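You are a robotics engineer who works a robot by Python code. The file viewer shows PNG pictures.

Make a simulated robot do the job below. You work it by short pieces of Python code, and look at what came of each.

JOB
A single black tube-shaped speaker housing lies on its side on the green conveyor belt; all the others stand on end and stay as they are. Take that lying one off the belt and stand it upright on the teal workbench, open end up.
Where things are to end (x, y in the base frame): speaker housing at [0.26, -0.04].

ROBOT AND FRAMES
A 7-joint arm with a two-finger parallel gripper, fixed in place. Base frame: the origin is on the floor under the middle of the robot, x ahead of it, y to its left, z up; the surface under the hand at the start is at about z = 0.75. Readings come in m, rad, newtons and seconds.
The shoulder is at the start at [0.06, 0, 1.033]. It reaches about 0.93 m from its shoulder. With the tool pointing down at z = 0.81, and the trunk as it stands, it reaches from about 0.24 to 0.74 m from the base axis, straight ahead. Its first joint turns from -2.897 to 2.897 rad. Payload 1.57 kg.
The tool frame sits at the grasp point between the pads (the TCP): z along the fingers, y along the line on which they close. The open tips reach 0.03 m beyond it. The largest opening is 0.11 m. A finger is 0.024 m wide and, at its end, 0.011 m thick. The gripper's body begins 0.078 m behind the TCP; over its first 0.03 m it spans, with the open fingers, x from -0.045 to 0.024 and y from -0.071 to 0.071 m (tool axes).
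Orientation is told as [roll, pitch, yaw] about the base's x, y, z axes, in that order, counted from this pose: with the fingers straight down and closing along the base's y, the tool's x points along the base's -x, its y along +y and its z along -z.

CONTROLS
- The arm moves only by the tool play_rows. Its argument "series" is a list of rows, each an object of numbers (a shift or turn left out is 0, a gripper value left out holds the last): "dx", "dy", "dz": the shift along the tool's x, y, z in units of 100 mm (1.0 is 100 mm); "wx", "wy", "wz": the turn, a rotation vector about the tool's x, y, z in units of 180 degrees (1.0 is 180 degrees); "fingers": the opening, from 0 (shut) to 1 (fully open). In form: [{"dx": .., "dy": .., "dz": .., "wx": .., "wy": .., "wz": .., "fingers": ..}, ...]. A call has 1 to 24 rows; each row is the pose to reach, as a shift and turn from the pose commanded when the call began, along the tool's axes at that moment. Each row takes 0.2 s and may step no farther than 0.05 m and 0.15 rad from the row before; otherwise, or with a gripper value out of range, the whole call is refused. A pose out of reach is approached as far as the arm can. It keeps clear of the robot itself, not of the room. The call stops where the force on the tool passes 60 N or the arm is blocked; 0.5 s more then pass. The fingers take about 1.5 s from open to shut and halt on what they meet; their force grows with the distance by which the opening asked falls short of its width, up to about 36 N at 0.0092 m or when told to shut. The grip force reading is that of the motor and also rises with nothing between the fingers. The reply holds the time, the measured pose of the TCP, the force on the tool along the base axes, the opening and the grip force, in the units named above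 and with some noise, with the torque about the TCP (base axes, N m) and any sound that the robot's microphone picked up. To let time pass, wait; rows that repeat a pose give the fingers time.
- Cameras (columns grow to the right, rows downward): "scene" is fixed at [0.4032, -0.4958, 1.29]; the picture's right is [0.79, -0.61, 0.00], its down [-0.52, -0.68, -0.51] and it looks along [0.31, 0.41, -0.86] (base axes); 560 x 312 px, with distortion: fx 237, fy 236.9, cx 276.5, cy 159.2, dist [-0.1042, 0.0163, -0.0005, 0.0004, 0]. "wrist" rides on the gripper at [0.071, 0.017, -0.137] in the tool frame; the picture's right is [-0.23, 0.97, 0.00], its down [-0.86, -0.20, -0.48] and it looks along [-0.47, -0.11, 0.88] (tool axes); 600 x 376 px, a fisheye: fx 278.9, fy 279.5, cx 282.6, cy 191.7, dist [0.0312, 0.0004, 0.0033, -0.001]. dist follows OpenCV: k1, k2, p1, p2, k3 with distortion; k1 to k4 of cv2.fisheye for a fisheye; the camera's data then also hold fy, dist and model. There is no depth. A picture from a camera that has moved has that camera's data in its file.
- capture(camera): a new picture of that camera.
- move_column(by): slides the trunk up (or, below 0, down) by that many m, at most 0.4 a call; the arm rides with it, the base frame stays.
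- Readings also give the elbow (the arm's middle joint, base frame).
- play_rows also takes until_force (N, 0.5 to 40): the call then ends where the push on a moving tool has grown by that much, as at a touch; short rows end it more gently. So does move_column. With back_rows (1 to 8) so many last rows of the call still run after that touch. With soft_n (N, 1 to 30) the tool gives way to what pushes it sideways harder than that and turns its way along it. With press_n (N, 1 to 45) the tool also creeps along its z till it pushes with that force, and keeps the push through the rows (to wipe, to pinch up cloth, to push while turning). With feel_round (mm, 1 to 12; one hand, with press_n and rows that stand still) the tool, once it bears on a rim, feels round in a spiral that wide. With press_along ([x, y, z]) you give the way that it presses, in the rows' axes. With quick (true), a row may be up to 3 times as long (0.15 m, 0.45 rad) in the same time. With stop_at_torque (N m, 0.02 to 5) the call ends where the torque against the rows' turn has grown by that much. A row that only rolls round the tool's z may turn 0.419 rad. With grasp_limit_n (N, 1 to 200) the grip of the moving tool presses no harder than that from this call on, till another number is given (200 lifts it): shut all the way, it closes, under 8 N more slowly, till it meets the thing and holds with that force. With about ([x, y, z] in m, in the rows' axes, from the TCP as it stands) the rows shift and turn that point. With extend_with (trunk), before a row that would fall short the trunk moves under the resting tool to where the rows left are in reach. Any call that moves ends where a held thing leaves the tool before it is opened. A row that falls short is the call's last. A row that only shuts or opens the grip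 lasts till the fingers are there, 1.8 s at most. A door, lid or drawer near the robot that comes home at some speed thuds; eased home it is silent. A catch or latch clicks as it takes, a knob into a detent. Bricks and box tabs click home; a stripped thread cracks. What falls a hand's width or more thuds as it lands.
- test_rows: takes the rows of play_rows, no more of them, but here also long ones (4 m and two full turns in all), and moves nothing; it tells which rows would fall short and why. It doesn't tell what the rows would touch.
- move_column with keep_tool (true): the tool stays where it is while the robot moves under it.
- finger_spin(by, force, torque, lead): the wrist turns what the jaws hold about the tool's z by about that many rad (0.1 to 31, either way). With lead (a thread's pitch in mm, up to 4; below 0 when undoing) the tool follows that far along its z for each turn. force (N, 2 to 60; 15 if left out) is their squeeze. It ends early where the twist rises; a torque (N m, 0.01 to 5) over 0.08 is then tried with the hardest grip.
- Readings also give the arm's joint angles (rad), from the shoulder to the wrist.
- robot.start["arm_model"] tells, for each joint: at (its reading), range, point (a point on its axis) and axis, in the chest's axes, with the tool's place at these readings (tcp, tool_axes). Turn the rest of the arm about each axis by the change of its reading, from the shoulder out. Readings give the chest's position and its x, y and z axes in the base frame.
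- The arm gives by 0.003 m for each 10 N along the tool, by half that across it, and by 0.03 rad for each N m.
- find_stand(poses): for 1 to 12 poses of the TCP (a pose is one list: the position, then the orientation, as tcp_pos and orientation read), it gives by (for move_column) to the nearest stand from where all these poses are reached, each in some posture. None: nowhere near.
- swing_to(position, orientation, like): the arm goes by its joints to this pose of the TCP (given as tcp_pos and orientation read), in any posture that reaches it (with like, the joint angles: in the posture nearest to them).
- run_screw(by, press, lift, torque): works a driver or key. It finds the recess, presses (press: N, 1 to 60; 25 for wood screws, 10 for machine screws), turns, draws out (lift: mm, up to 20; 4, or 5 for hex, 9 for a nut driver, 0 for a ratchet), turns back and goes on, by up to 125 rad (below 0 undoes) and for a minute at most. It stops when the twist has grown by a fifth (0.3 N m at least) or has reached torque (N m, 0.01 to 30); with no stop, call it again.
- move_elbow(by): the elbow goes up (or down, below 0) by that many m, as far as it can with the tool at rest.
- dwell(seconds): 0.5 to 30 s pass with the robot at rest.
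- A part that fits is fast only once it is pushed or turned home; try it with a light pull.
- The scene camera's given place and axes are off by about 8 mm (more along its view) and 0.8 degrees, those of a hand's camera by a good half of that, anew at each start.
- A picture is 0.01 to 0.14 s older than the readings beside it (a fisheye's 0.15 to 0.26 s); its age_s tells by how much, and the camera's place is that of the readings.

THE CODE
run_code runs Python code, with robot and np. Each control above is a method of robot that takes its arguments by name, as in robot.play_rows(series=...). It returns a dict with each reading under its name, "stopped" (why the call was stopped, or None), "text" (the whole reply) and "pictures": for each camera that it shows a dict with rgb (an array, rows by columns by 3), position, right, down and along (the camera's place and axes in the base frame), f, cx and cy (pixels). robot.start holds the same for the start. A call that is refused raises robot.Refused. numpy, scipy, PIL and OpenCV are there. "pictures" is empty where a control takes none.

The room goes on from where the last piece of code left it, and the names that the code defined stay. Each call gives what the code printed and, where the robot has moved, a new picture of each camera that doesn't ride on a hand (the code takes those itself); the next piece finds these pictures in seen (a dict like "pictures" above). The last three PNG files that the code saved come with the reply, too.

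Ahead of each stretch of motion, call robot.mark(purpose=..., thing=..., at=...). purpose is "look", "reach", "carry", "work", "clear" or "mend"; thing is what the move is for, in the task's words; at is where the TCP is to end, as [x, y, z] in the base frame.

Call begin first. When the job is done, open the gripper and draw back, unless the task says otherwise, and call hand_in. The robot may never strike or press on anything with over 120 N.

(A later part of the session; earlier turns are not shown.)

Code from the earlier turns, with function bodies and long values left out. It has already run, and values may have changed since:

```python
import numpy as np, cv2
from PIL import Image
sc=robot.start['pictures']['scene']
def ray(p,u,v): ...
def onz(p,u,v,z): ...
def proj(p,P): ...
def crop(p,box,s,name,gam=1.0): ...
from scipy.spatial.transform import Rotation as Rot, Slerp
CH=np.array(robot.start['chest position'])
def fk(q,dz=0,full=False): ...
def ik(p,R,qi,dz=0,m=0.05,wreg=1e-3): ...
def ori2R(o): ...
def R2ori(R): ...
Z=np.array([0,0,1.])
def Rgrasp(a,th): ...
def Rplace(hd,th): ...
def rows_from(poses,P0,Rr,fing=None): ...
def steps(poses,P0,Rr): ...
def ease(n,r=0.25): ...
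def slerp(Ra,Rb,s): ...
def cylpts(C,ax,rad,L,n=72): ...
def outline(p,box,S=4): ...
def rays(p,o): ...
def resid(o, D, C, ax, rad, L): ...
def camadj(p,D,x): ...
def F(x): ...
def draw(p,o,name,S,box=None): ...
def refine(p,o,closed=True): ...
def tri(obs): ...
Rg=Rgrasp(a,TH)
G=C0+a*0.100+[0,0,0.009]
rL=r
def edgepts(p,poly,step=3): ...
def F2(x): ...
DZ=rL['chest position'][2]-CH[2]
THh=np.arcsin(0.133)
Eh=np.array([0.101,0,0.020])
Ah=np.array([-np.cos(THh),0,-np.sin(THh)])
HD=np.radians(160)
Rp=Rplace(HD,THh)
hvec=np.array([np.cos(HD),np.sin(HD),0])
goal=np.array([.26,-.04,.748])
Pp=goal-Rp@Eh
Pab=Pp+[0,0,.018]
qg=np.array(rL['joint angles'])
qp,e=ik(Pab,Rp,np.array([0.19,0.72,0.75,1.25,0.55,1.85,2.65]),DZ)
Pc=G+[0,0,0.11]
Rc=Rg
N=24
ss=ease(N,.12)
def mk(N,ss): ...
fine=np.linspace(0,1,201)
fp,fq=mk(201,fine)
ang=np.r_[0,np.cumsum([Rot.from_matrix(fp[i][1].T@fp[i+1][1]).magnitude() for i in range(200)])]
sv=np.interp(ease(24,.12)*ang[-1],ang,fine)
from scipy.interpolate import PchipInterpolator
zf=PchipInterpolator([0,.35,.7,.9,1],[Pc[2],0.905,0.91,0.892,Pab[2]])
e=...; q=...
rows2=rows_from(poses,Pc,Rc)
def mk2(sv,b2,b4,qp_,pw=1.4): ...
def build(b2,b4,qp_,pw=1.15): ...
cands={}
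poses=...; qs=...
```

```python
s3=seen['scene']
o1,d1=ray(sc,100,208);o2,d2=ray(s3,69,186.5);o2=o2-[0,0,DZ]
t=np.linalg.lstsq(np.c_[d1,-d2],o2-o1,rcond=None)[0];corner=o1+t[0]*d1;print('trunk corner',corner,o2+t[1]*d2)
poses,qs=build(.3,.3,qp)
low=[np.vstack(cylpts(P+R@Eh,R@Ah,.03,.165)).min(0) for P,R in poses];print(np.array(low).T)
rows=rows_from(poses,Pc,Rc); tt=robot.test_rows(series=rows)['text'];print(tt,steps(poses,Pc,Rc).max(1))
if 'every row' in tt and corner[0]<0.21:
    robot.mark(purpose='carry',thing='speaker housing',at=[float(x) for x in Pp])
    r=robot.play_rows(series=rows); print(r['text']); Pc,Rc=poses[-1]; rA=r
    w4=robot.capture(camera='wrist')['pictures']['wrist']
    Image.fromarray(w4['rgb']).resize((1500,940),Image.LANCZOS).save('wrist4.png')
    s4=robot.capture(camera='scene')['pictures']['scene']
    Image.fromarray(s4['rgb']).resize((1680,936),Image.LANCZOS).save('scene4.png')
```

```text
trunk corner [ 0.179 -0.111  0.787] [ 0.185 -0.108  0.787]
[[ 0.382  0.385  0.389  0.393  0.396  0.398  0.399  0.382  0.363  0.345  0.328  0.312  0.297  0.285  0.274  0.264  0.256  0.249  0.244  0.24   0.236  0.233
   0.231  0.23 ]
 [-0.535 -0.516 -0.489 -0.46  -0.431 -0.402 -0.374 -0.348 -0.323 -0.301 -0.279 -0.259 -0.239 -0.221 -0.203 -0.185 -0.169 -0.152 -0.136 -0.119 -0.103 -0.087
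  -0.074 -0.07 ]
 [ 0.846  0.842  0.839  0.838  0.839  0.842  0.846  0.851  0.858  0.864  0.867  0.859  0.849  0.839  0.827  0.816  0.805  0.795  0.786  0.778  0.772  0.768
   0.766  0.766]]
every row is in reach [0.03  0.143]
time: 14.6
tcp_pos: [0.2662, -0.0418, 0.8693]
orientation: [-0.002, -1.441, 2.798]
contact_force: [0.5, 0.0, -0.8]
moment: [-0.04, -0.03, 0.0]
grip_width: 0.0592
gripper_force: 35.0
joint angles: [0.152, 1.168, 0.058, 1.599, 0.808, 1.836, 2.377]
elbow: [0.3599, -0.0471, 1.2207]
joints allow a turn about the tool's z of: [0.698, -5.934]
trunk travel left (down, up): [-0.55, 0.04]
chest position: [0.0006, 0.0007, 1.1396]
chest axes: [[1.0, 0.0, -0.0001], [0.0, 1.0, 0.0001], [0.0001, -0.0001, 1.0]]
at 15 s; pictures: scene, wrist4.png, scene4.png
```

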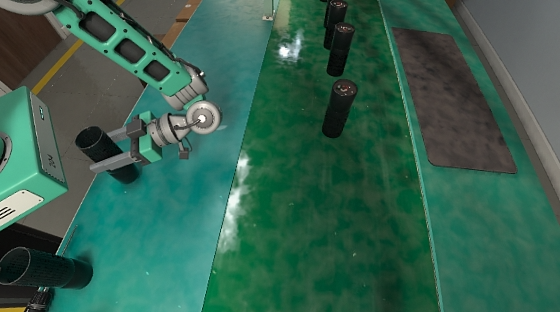

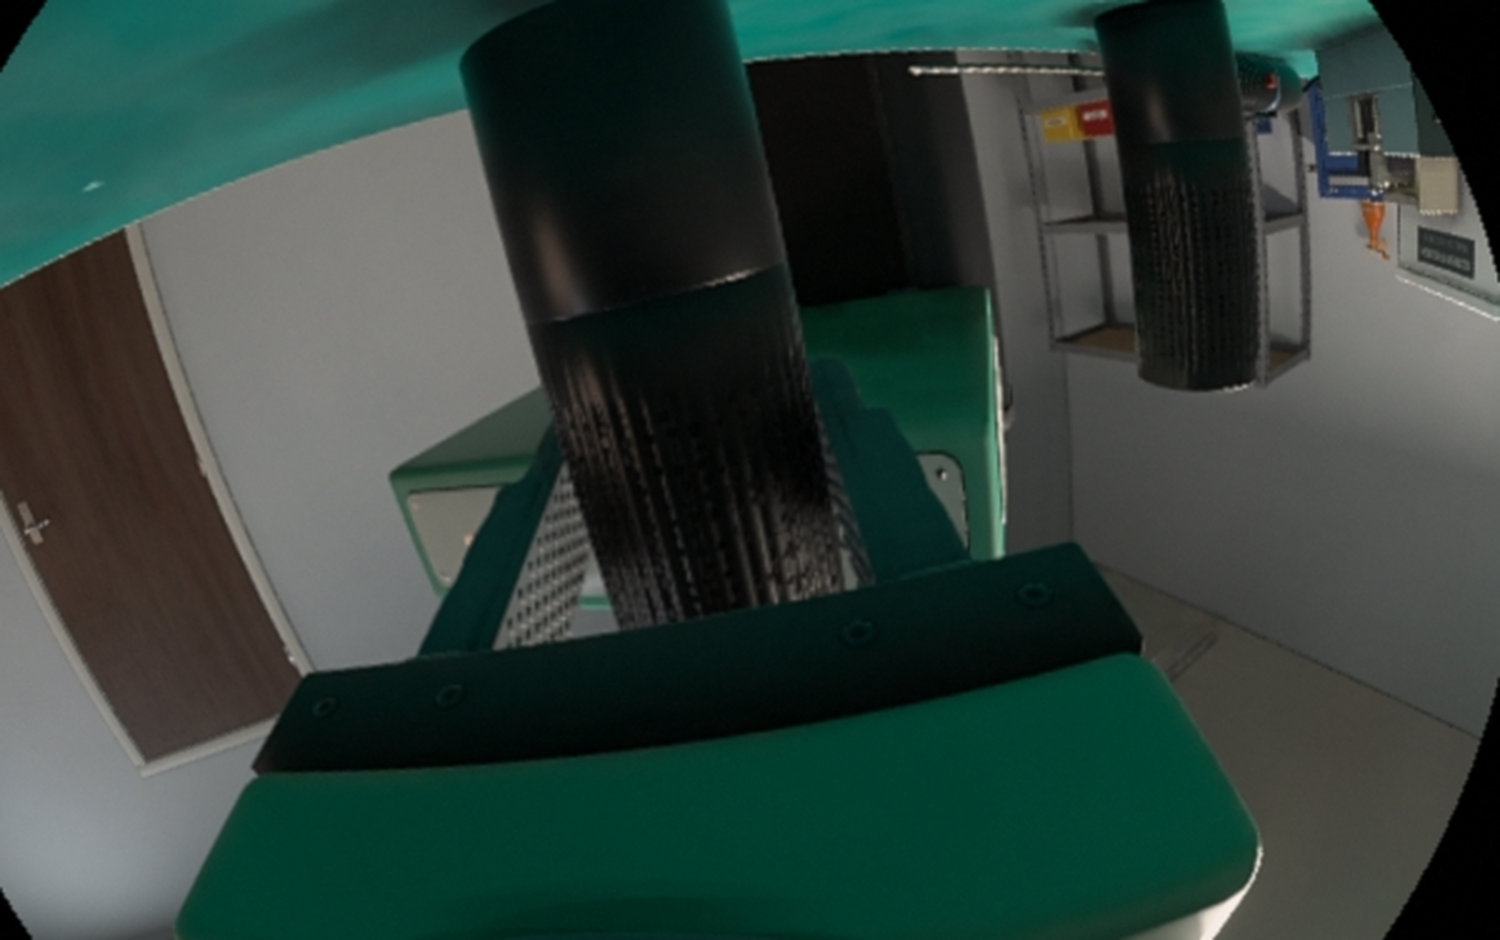

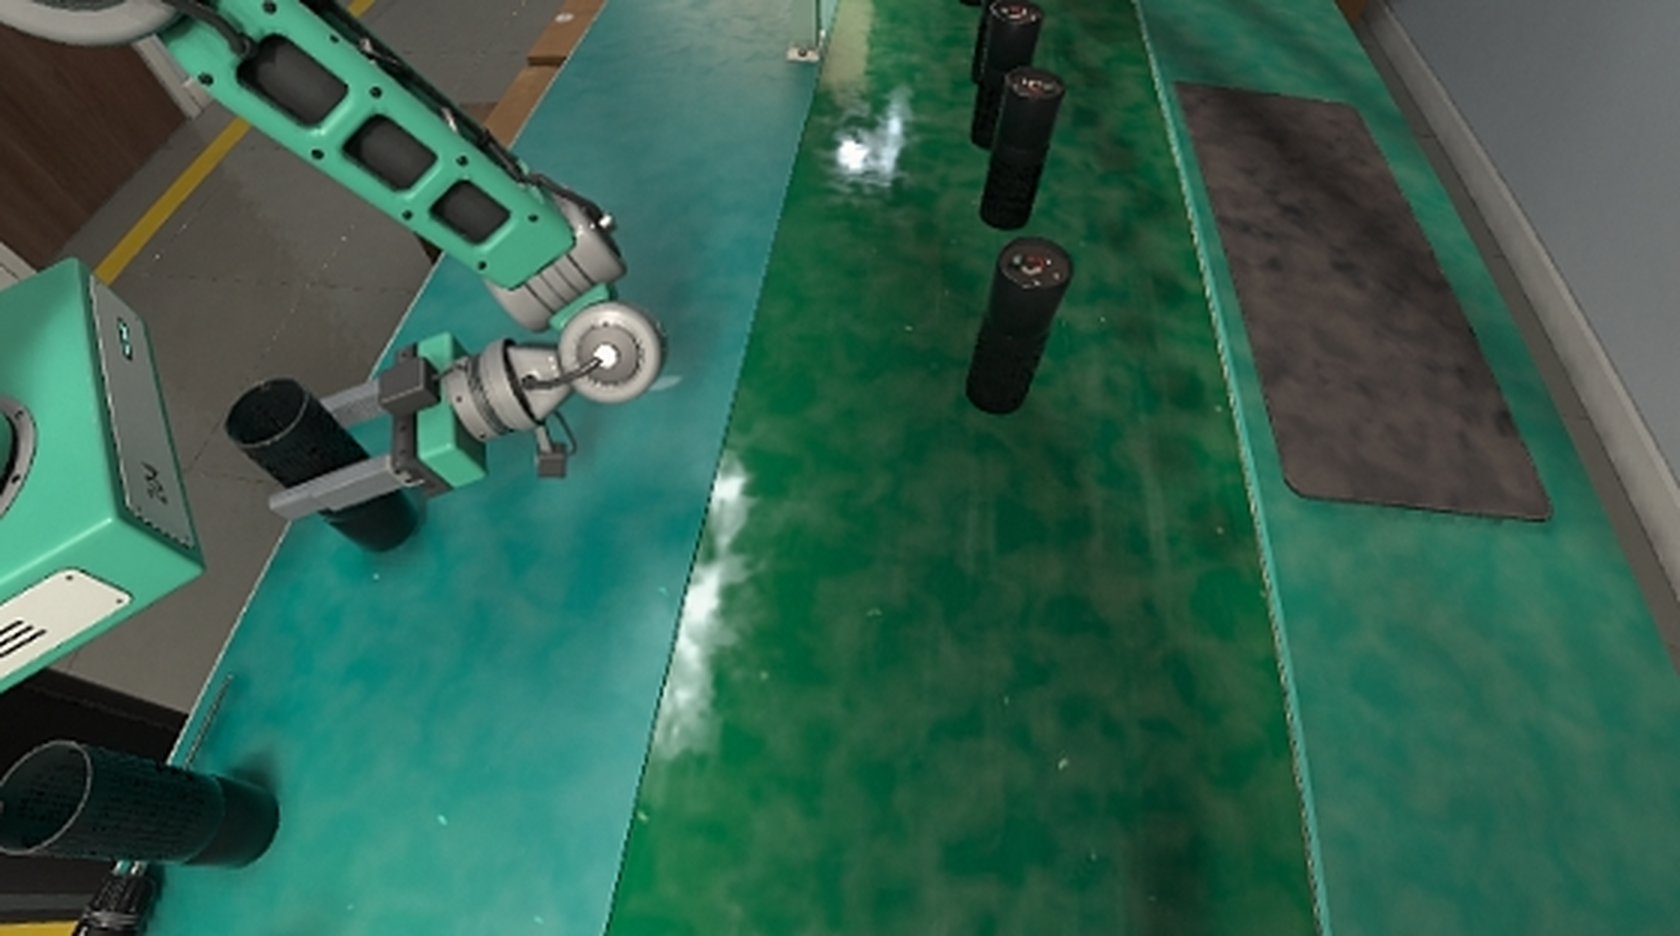

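```python
dzs=[.004,.008,.011,.013,.015,.017,.019,.021,.023,.025,.027,.029,.031]
poses=[(Pc-[0,0,d],Rc) for d in dzs]
rows=rows_from(poses,Pc,Rc); tt=robot.test_rows(series=rows)['text'];print(tt)
if 'every row' in tt:
    robot.mark(purpose='carry',thing='speaker housing',at=[float(x) for x in Pp])
    r=robot.play_rows(series=rows,until_force=2.5); print(r['text']); rT=r
    w5=robot.capture(camera='wrist')['pictures']['wrist']
    Image.fromarray(w5['rgb']).resize((1500,940),Image.LANCZOS).save('wrist5.png')
    s5=robot.capture(camera='scene')['pictures']['scene']
    crop(s5,(50,90,230,210),8,'a.png',0.7)
```

```text
every row is in reach
time: 16.6
tcp_pos: [0.2673, -0.0406, 0.8544]
orientation: [-0.01, -1.44, 2.805]
contact_force: [-0.3, -0.7, 1.5]
moment: [0.01, 0.03, -0.01]
grip_width: 0.0592
gripper_force: 35.4
joint angles: [0.148, 1.21, 0.077, 1.546, 0.841, 1.834, 2.342]
elbow: [0.3639, -0.0416, 1.2041]
joints allow a turn about the tool's z of: [0.698, -5.934]
trunk travel left (down, up): [-0.546, 0.044]
chest position: [0.0004, 0.0008, 1.1396]
chest axes: [[1.0, 0.0, 0.0], [0.0, 1.0, 0.0], [0.0, 0.0, 1.0]]
stopped in row 7: the force on the tool changed by as much as was asked; the commanded pose now lies on the row's line, as far along as the tool got
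at 17 s; pictures: scene, wrist5.png, a.png
```

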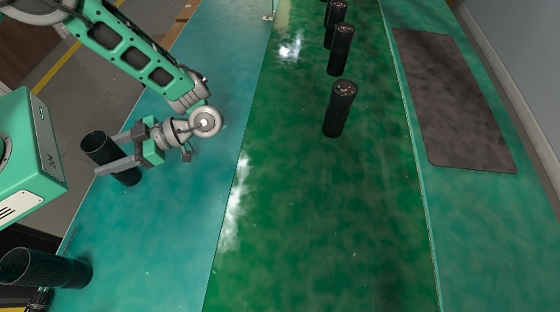

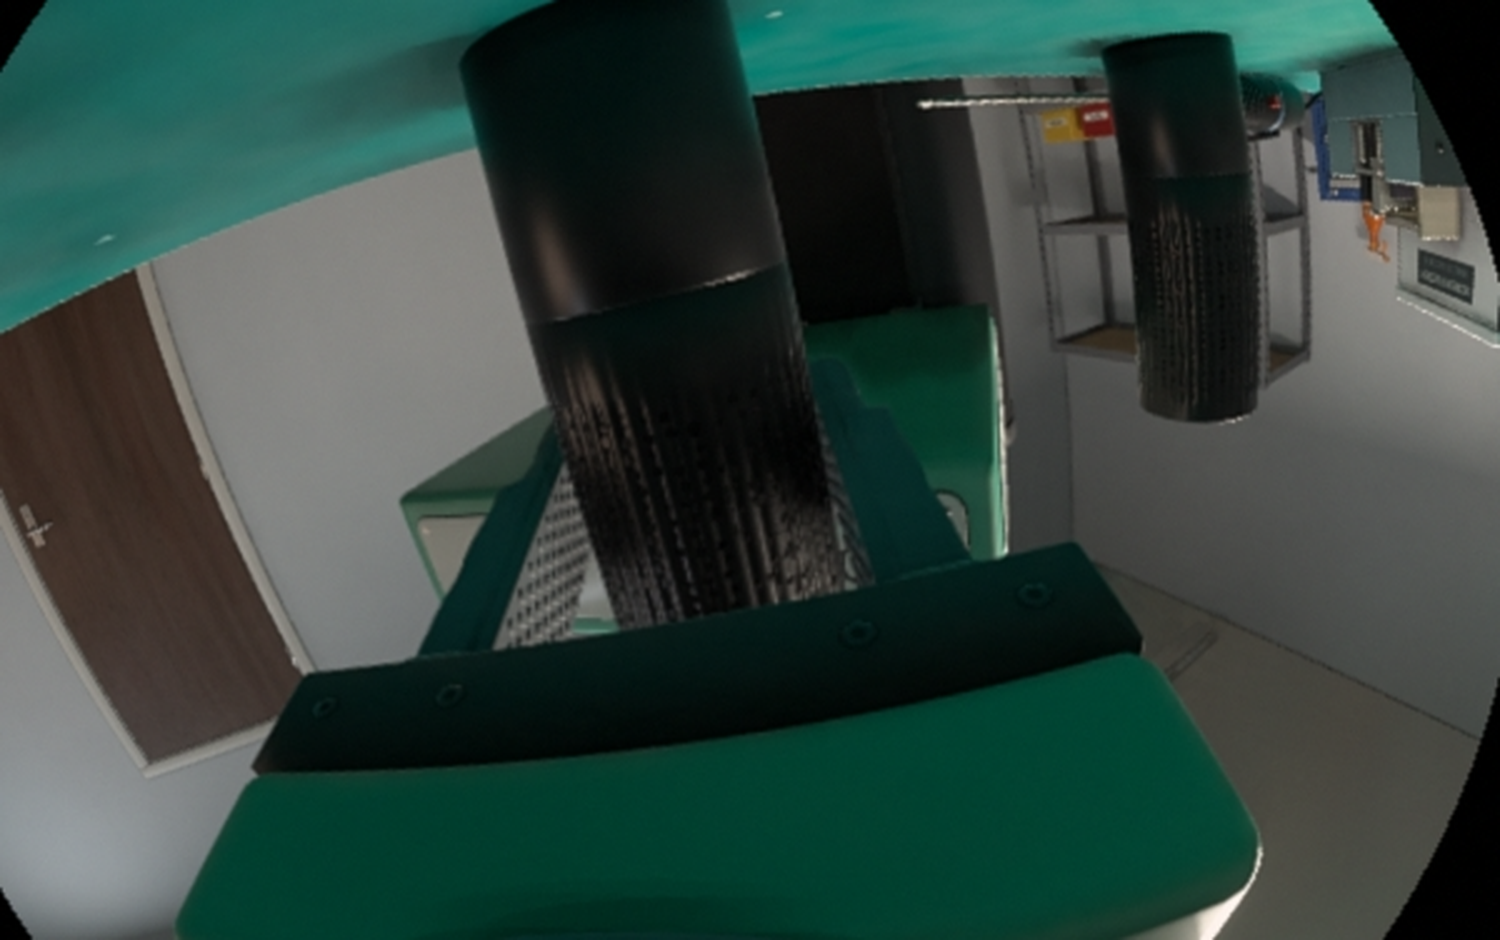

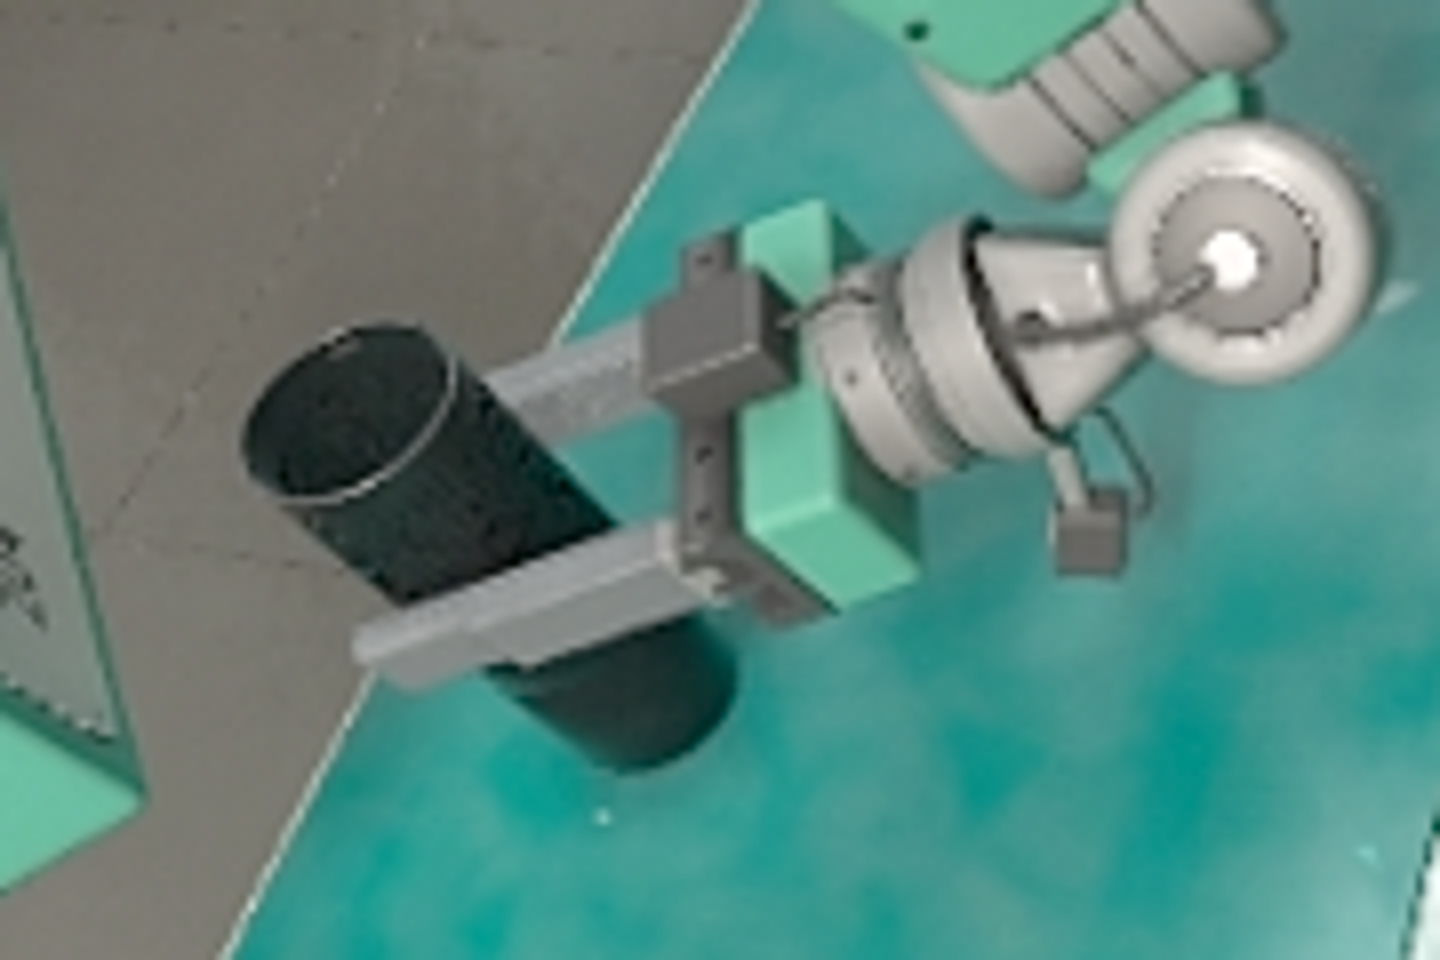

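```python
Pc=np.array([Pab[0],Pab[1],rT['tcp_pos'][2]]); Rc=Rp
ss=ease(8,.3)
ret=[(Pc-hvec*0.11*s_+Z*0.06*s_**1.5, Rplace(HD,THh+np.radians(14)*s_)) for s_ in ss]
poses=[(Pc,Rc)]+ret
q=np.array(rT['joint angles'])
for P,R in ret:
    q,e=ik(P,R,q,DZ,m=.03);print(P,q,round(e,4))
rows=rows_from(poses,Pc,Rc,1.0); tt=robot.test_rows(series=rows)['text'];print(tt,steps(poses,Pc,Rc).max(1))
if 'every row' in tt:
    robot.mark(purpose='clear',thing='speaker housing',at=[float(x) for x in ret[-1][0]])
    r=robot.play_rows(series=rows); print(r['text'])
    w6=robot.capture(camera='wrist')['pictures']['wrist']
    Image.fromarray(w6['rgb']).resize((1500,940),Image.LANCZOS).save('wrist6.png')
    s6=robot.capture(camera='scene')['pictures']['scene']
    Image.fromarray(s6['rgb']).resize((1680,936),Image.LANCZOS).save('scene6.png')
```

```text
[ 0.271 -0.044  0.855] [0.152 1.206 0.075 1.539 0.85  1.831 2.338] 0.0
[ 0.285 -0.049  0.859] [0.166 1.197 0.036 1.542 0.781 1.829 2.41 ] 0.0
[ 0.301 -0.055  0.866] [ 0.182  1.181 -0.007  1.548  0.69   1.828  2.504] 0.0
[ 0.318 -0.061  0.876] [ 0.199  1.161 -0.045  1.55   0.594  1.831  2.601] 0.0
[ 0.334 -0.067  0.886] [ 0.216  1.14  -0.077  1.545  0.5    1.839  2.695] 0.0
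[ 0.35  -0.073  0.899] [ 0.231  1.119 -0.105  1.534  0.415  1.851  2.78 ] 0.0
[ 0.364 -0.078  0.91 ] [ 0.241  1.104 -0.126  1.52   0.353  1.865  2.841] 0.0
[ 0.369 -0.08   0.914] [ 0.245  1.099 -0.134  1.513  0.332  1.871  2.862] 0.0
every row is in reach [0.021 0.039]
time: 19.8
tcp_pos: [0.3709, -0.0801, 0.9149]
orientation: [-0.008, -1.193, 2.807]
contact_force: [0.6, -0.5, -0.3]
moment: [-0.02, -0.03, 0.01]
grip_width: 0.1099
gripper_force: 0.1
joint angles: [0.244, 1.105, -0.143, 1.508, 0.311, 1.876, 2.878]
elbow: [0.3408, -0.0739, 1.2679]
joints allow a turn about the tool's z of: [0.0, -5.934]
trunk travel left (down, up): [-0.546, 0.044]
chest position: [0.0003, 0.0008, 1.1396]
chest axes: [[1.0, 0.0, 0.0001], [0.0, 1.0, 0.0], [-0.0001, 0.0, 1.0]]
at 20 s; pictures: scene, wrist6.png, scene6.png
```

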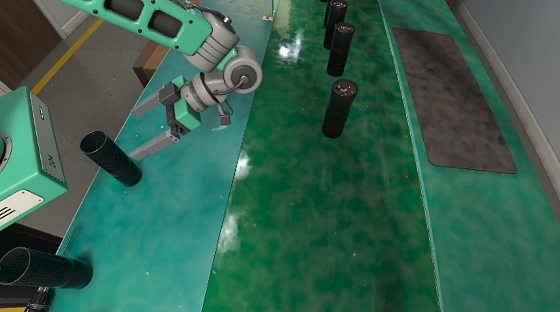

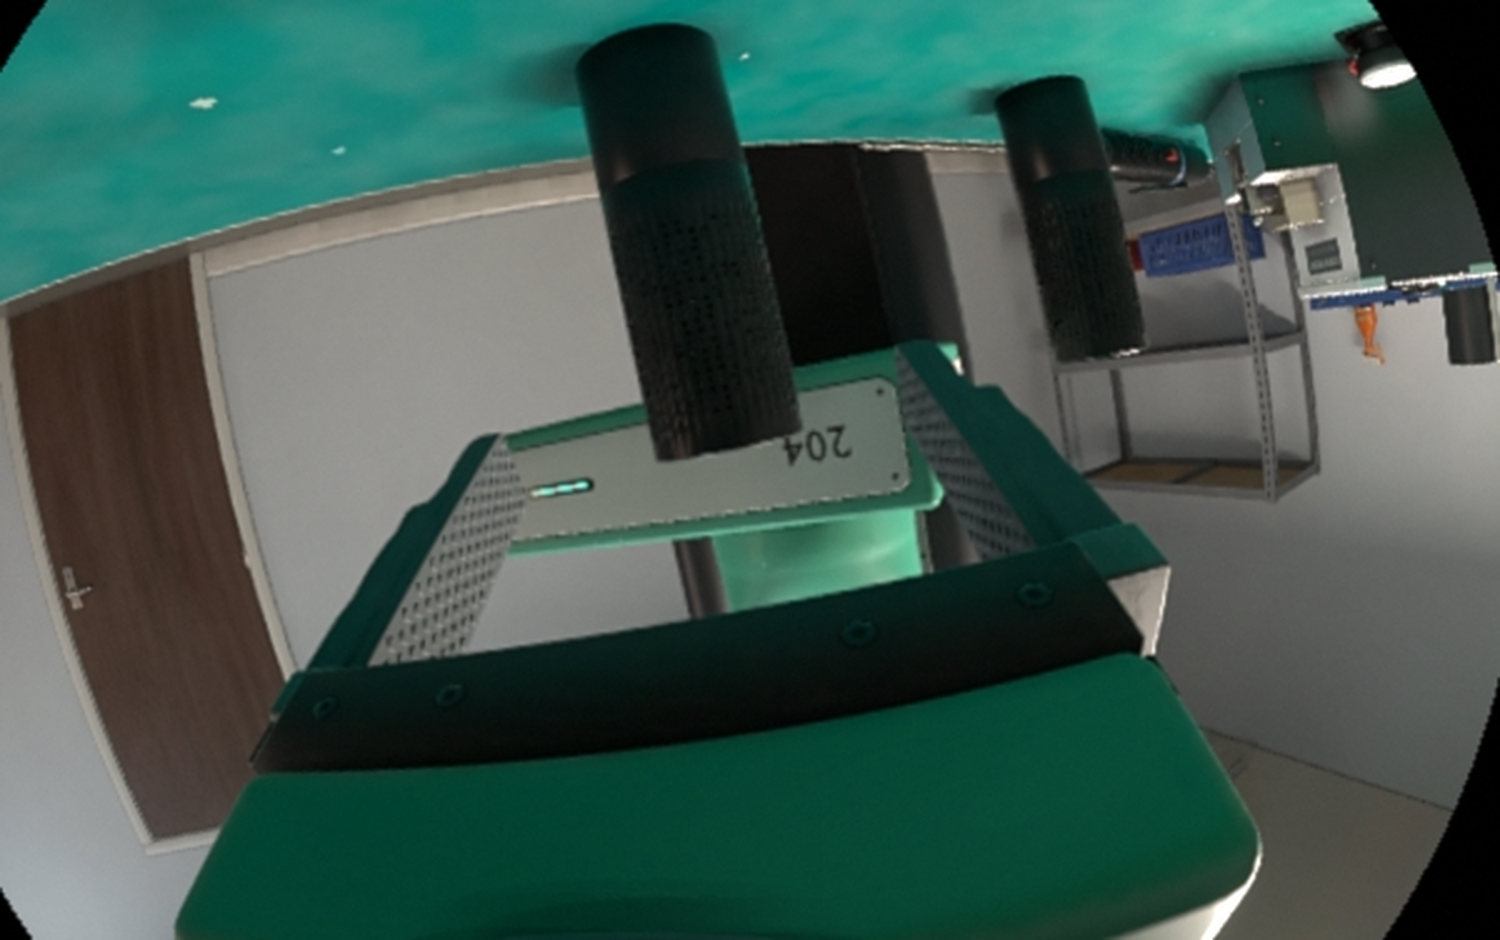

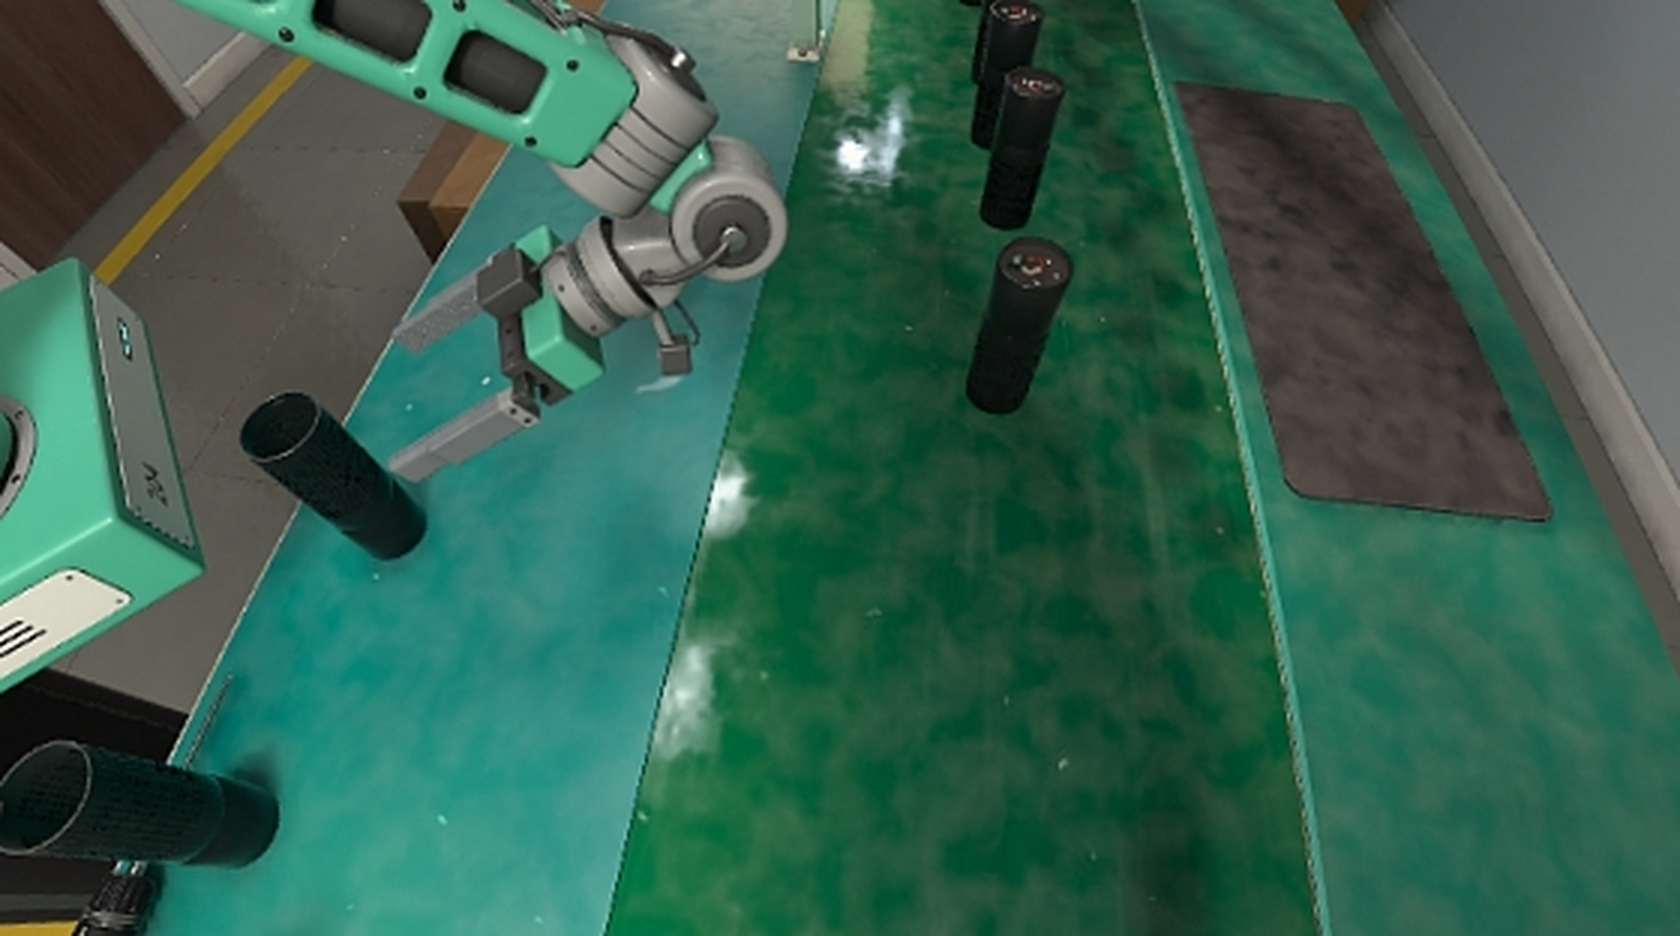

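```python
print('top rim centre',onz(s6,281/3-.33,427/3-.33,0.915))
print('top, two views',tri([(s6,281/3-.33,427/3-.33),(w6,729/2.5-.3,446/2.5-.3)]))
rings=cylpts(np.array([.26,-.04,.75]),Z,.03,.164)
draw(s6,proj(s6,np.vstack([rings[0],rings[-1]])),'a.png',8,(60,110,170,200))
draw(w6,proj(w6,np.vstack([rings[0],rings[-1]])),'b.png',4,(200,0,360,210))
```

```text
top rim centre [ 0.265 -0.054  0.915]
top, two views (array([ 0.265, -0.043,  0.913]), [0.005, 0.005])
at 20 s; pictures: a.png, b.png
```

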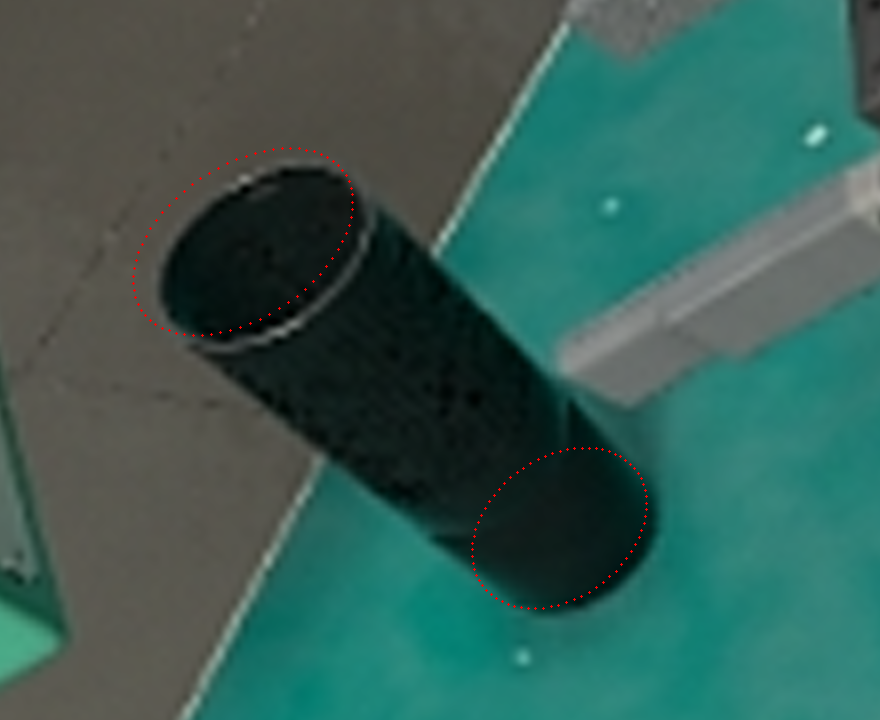

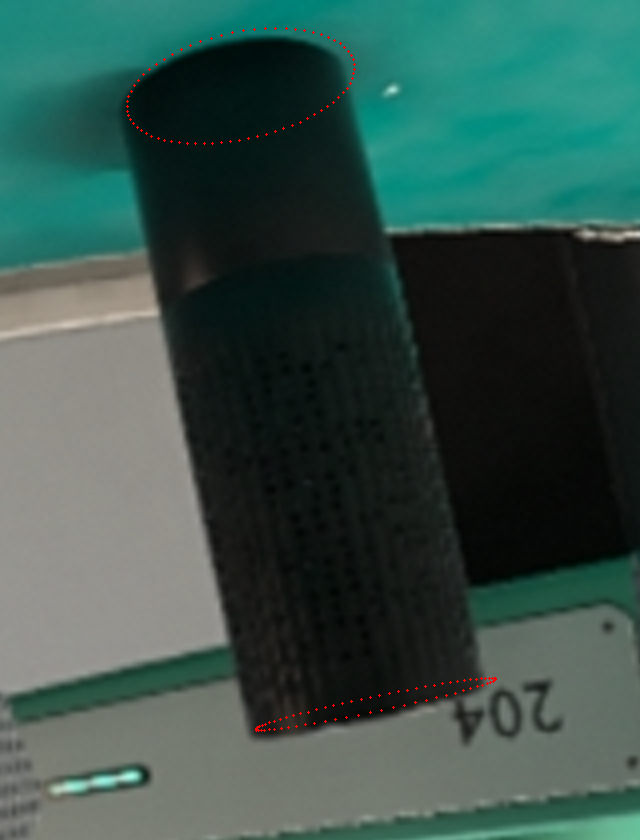

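Request:
hand_in()

```text
Handed in.
```

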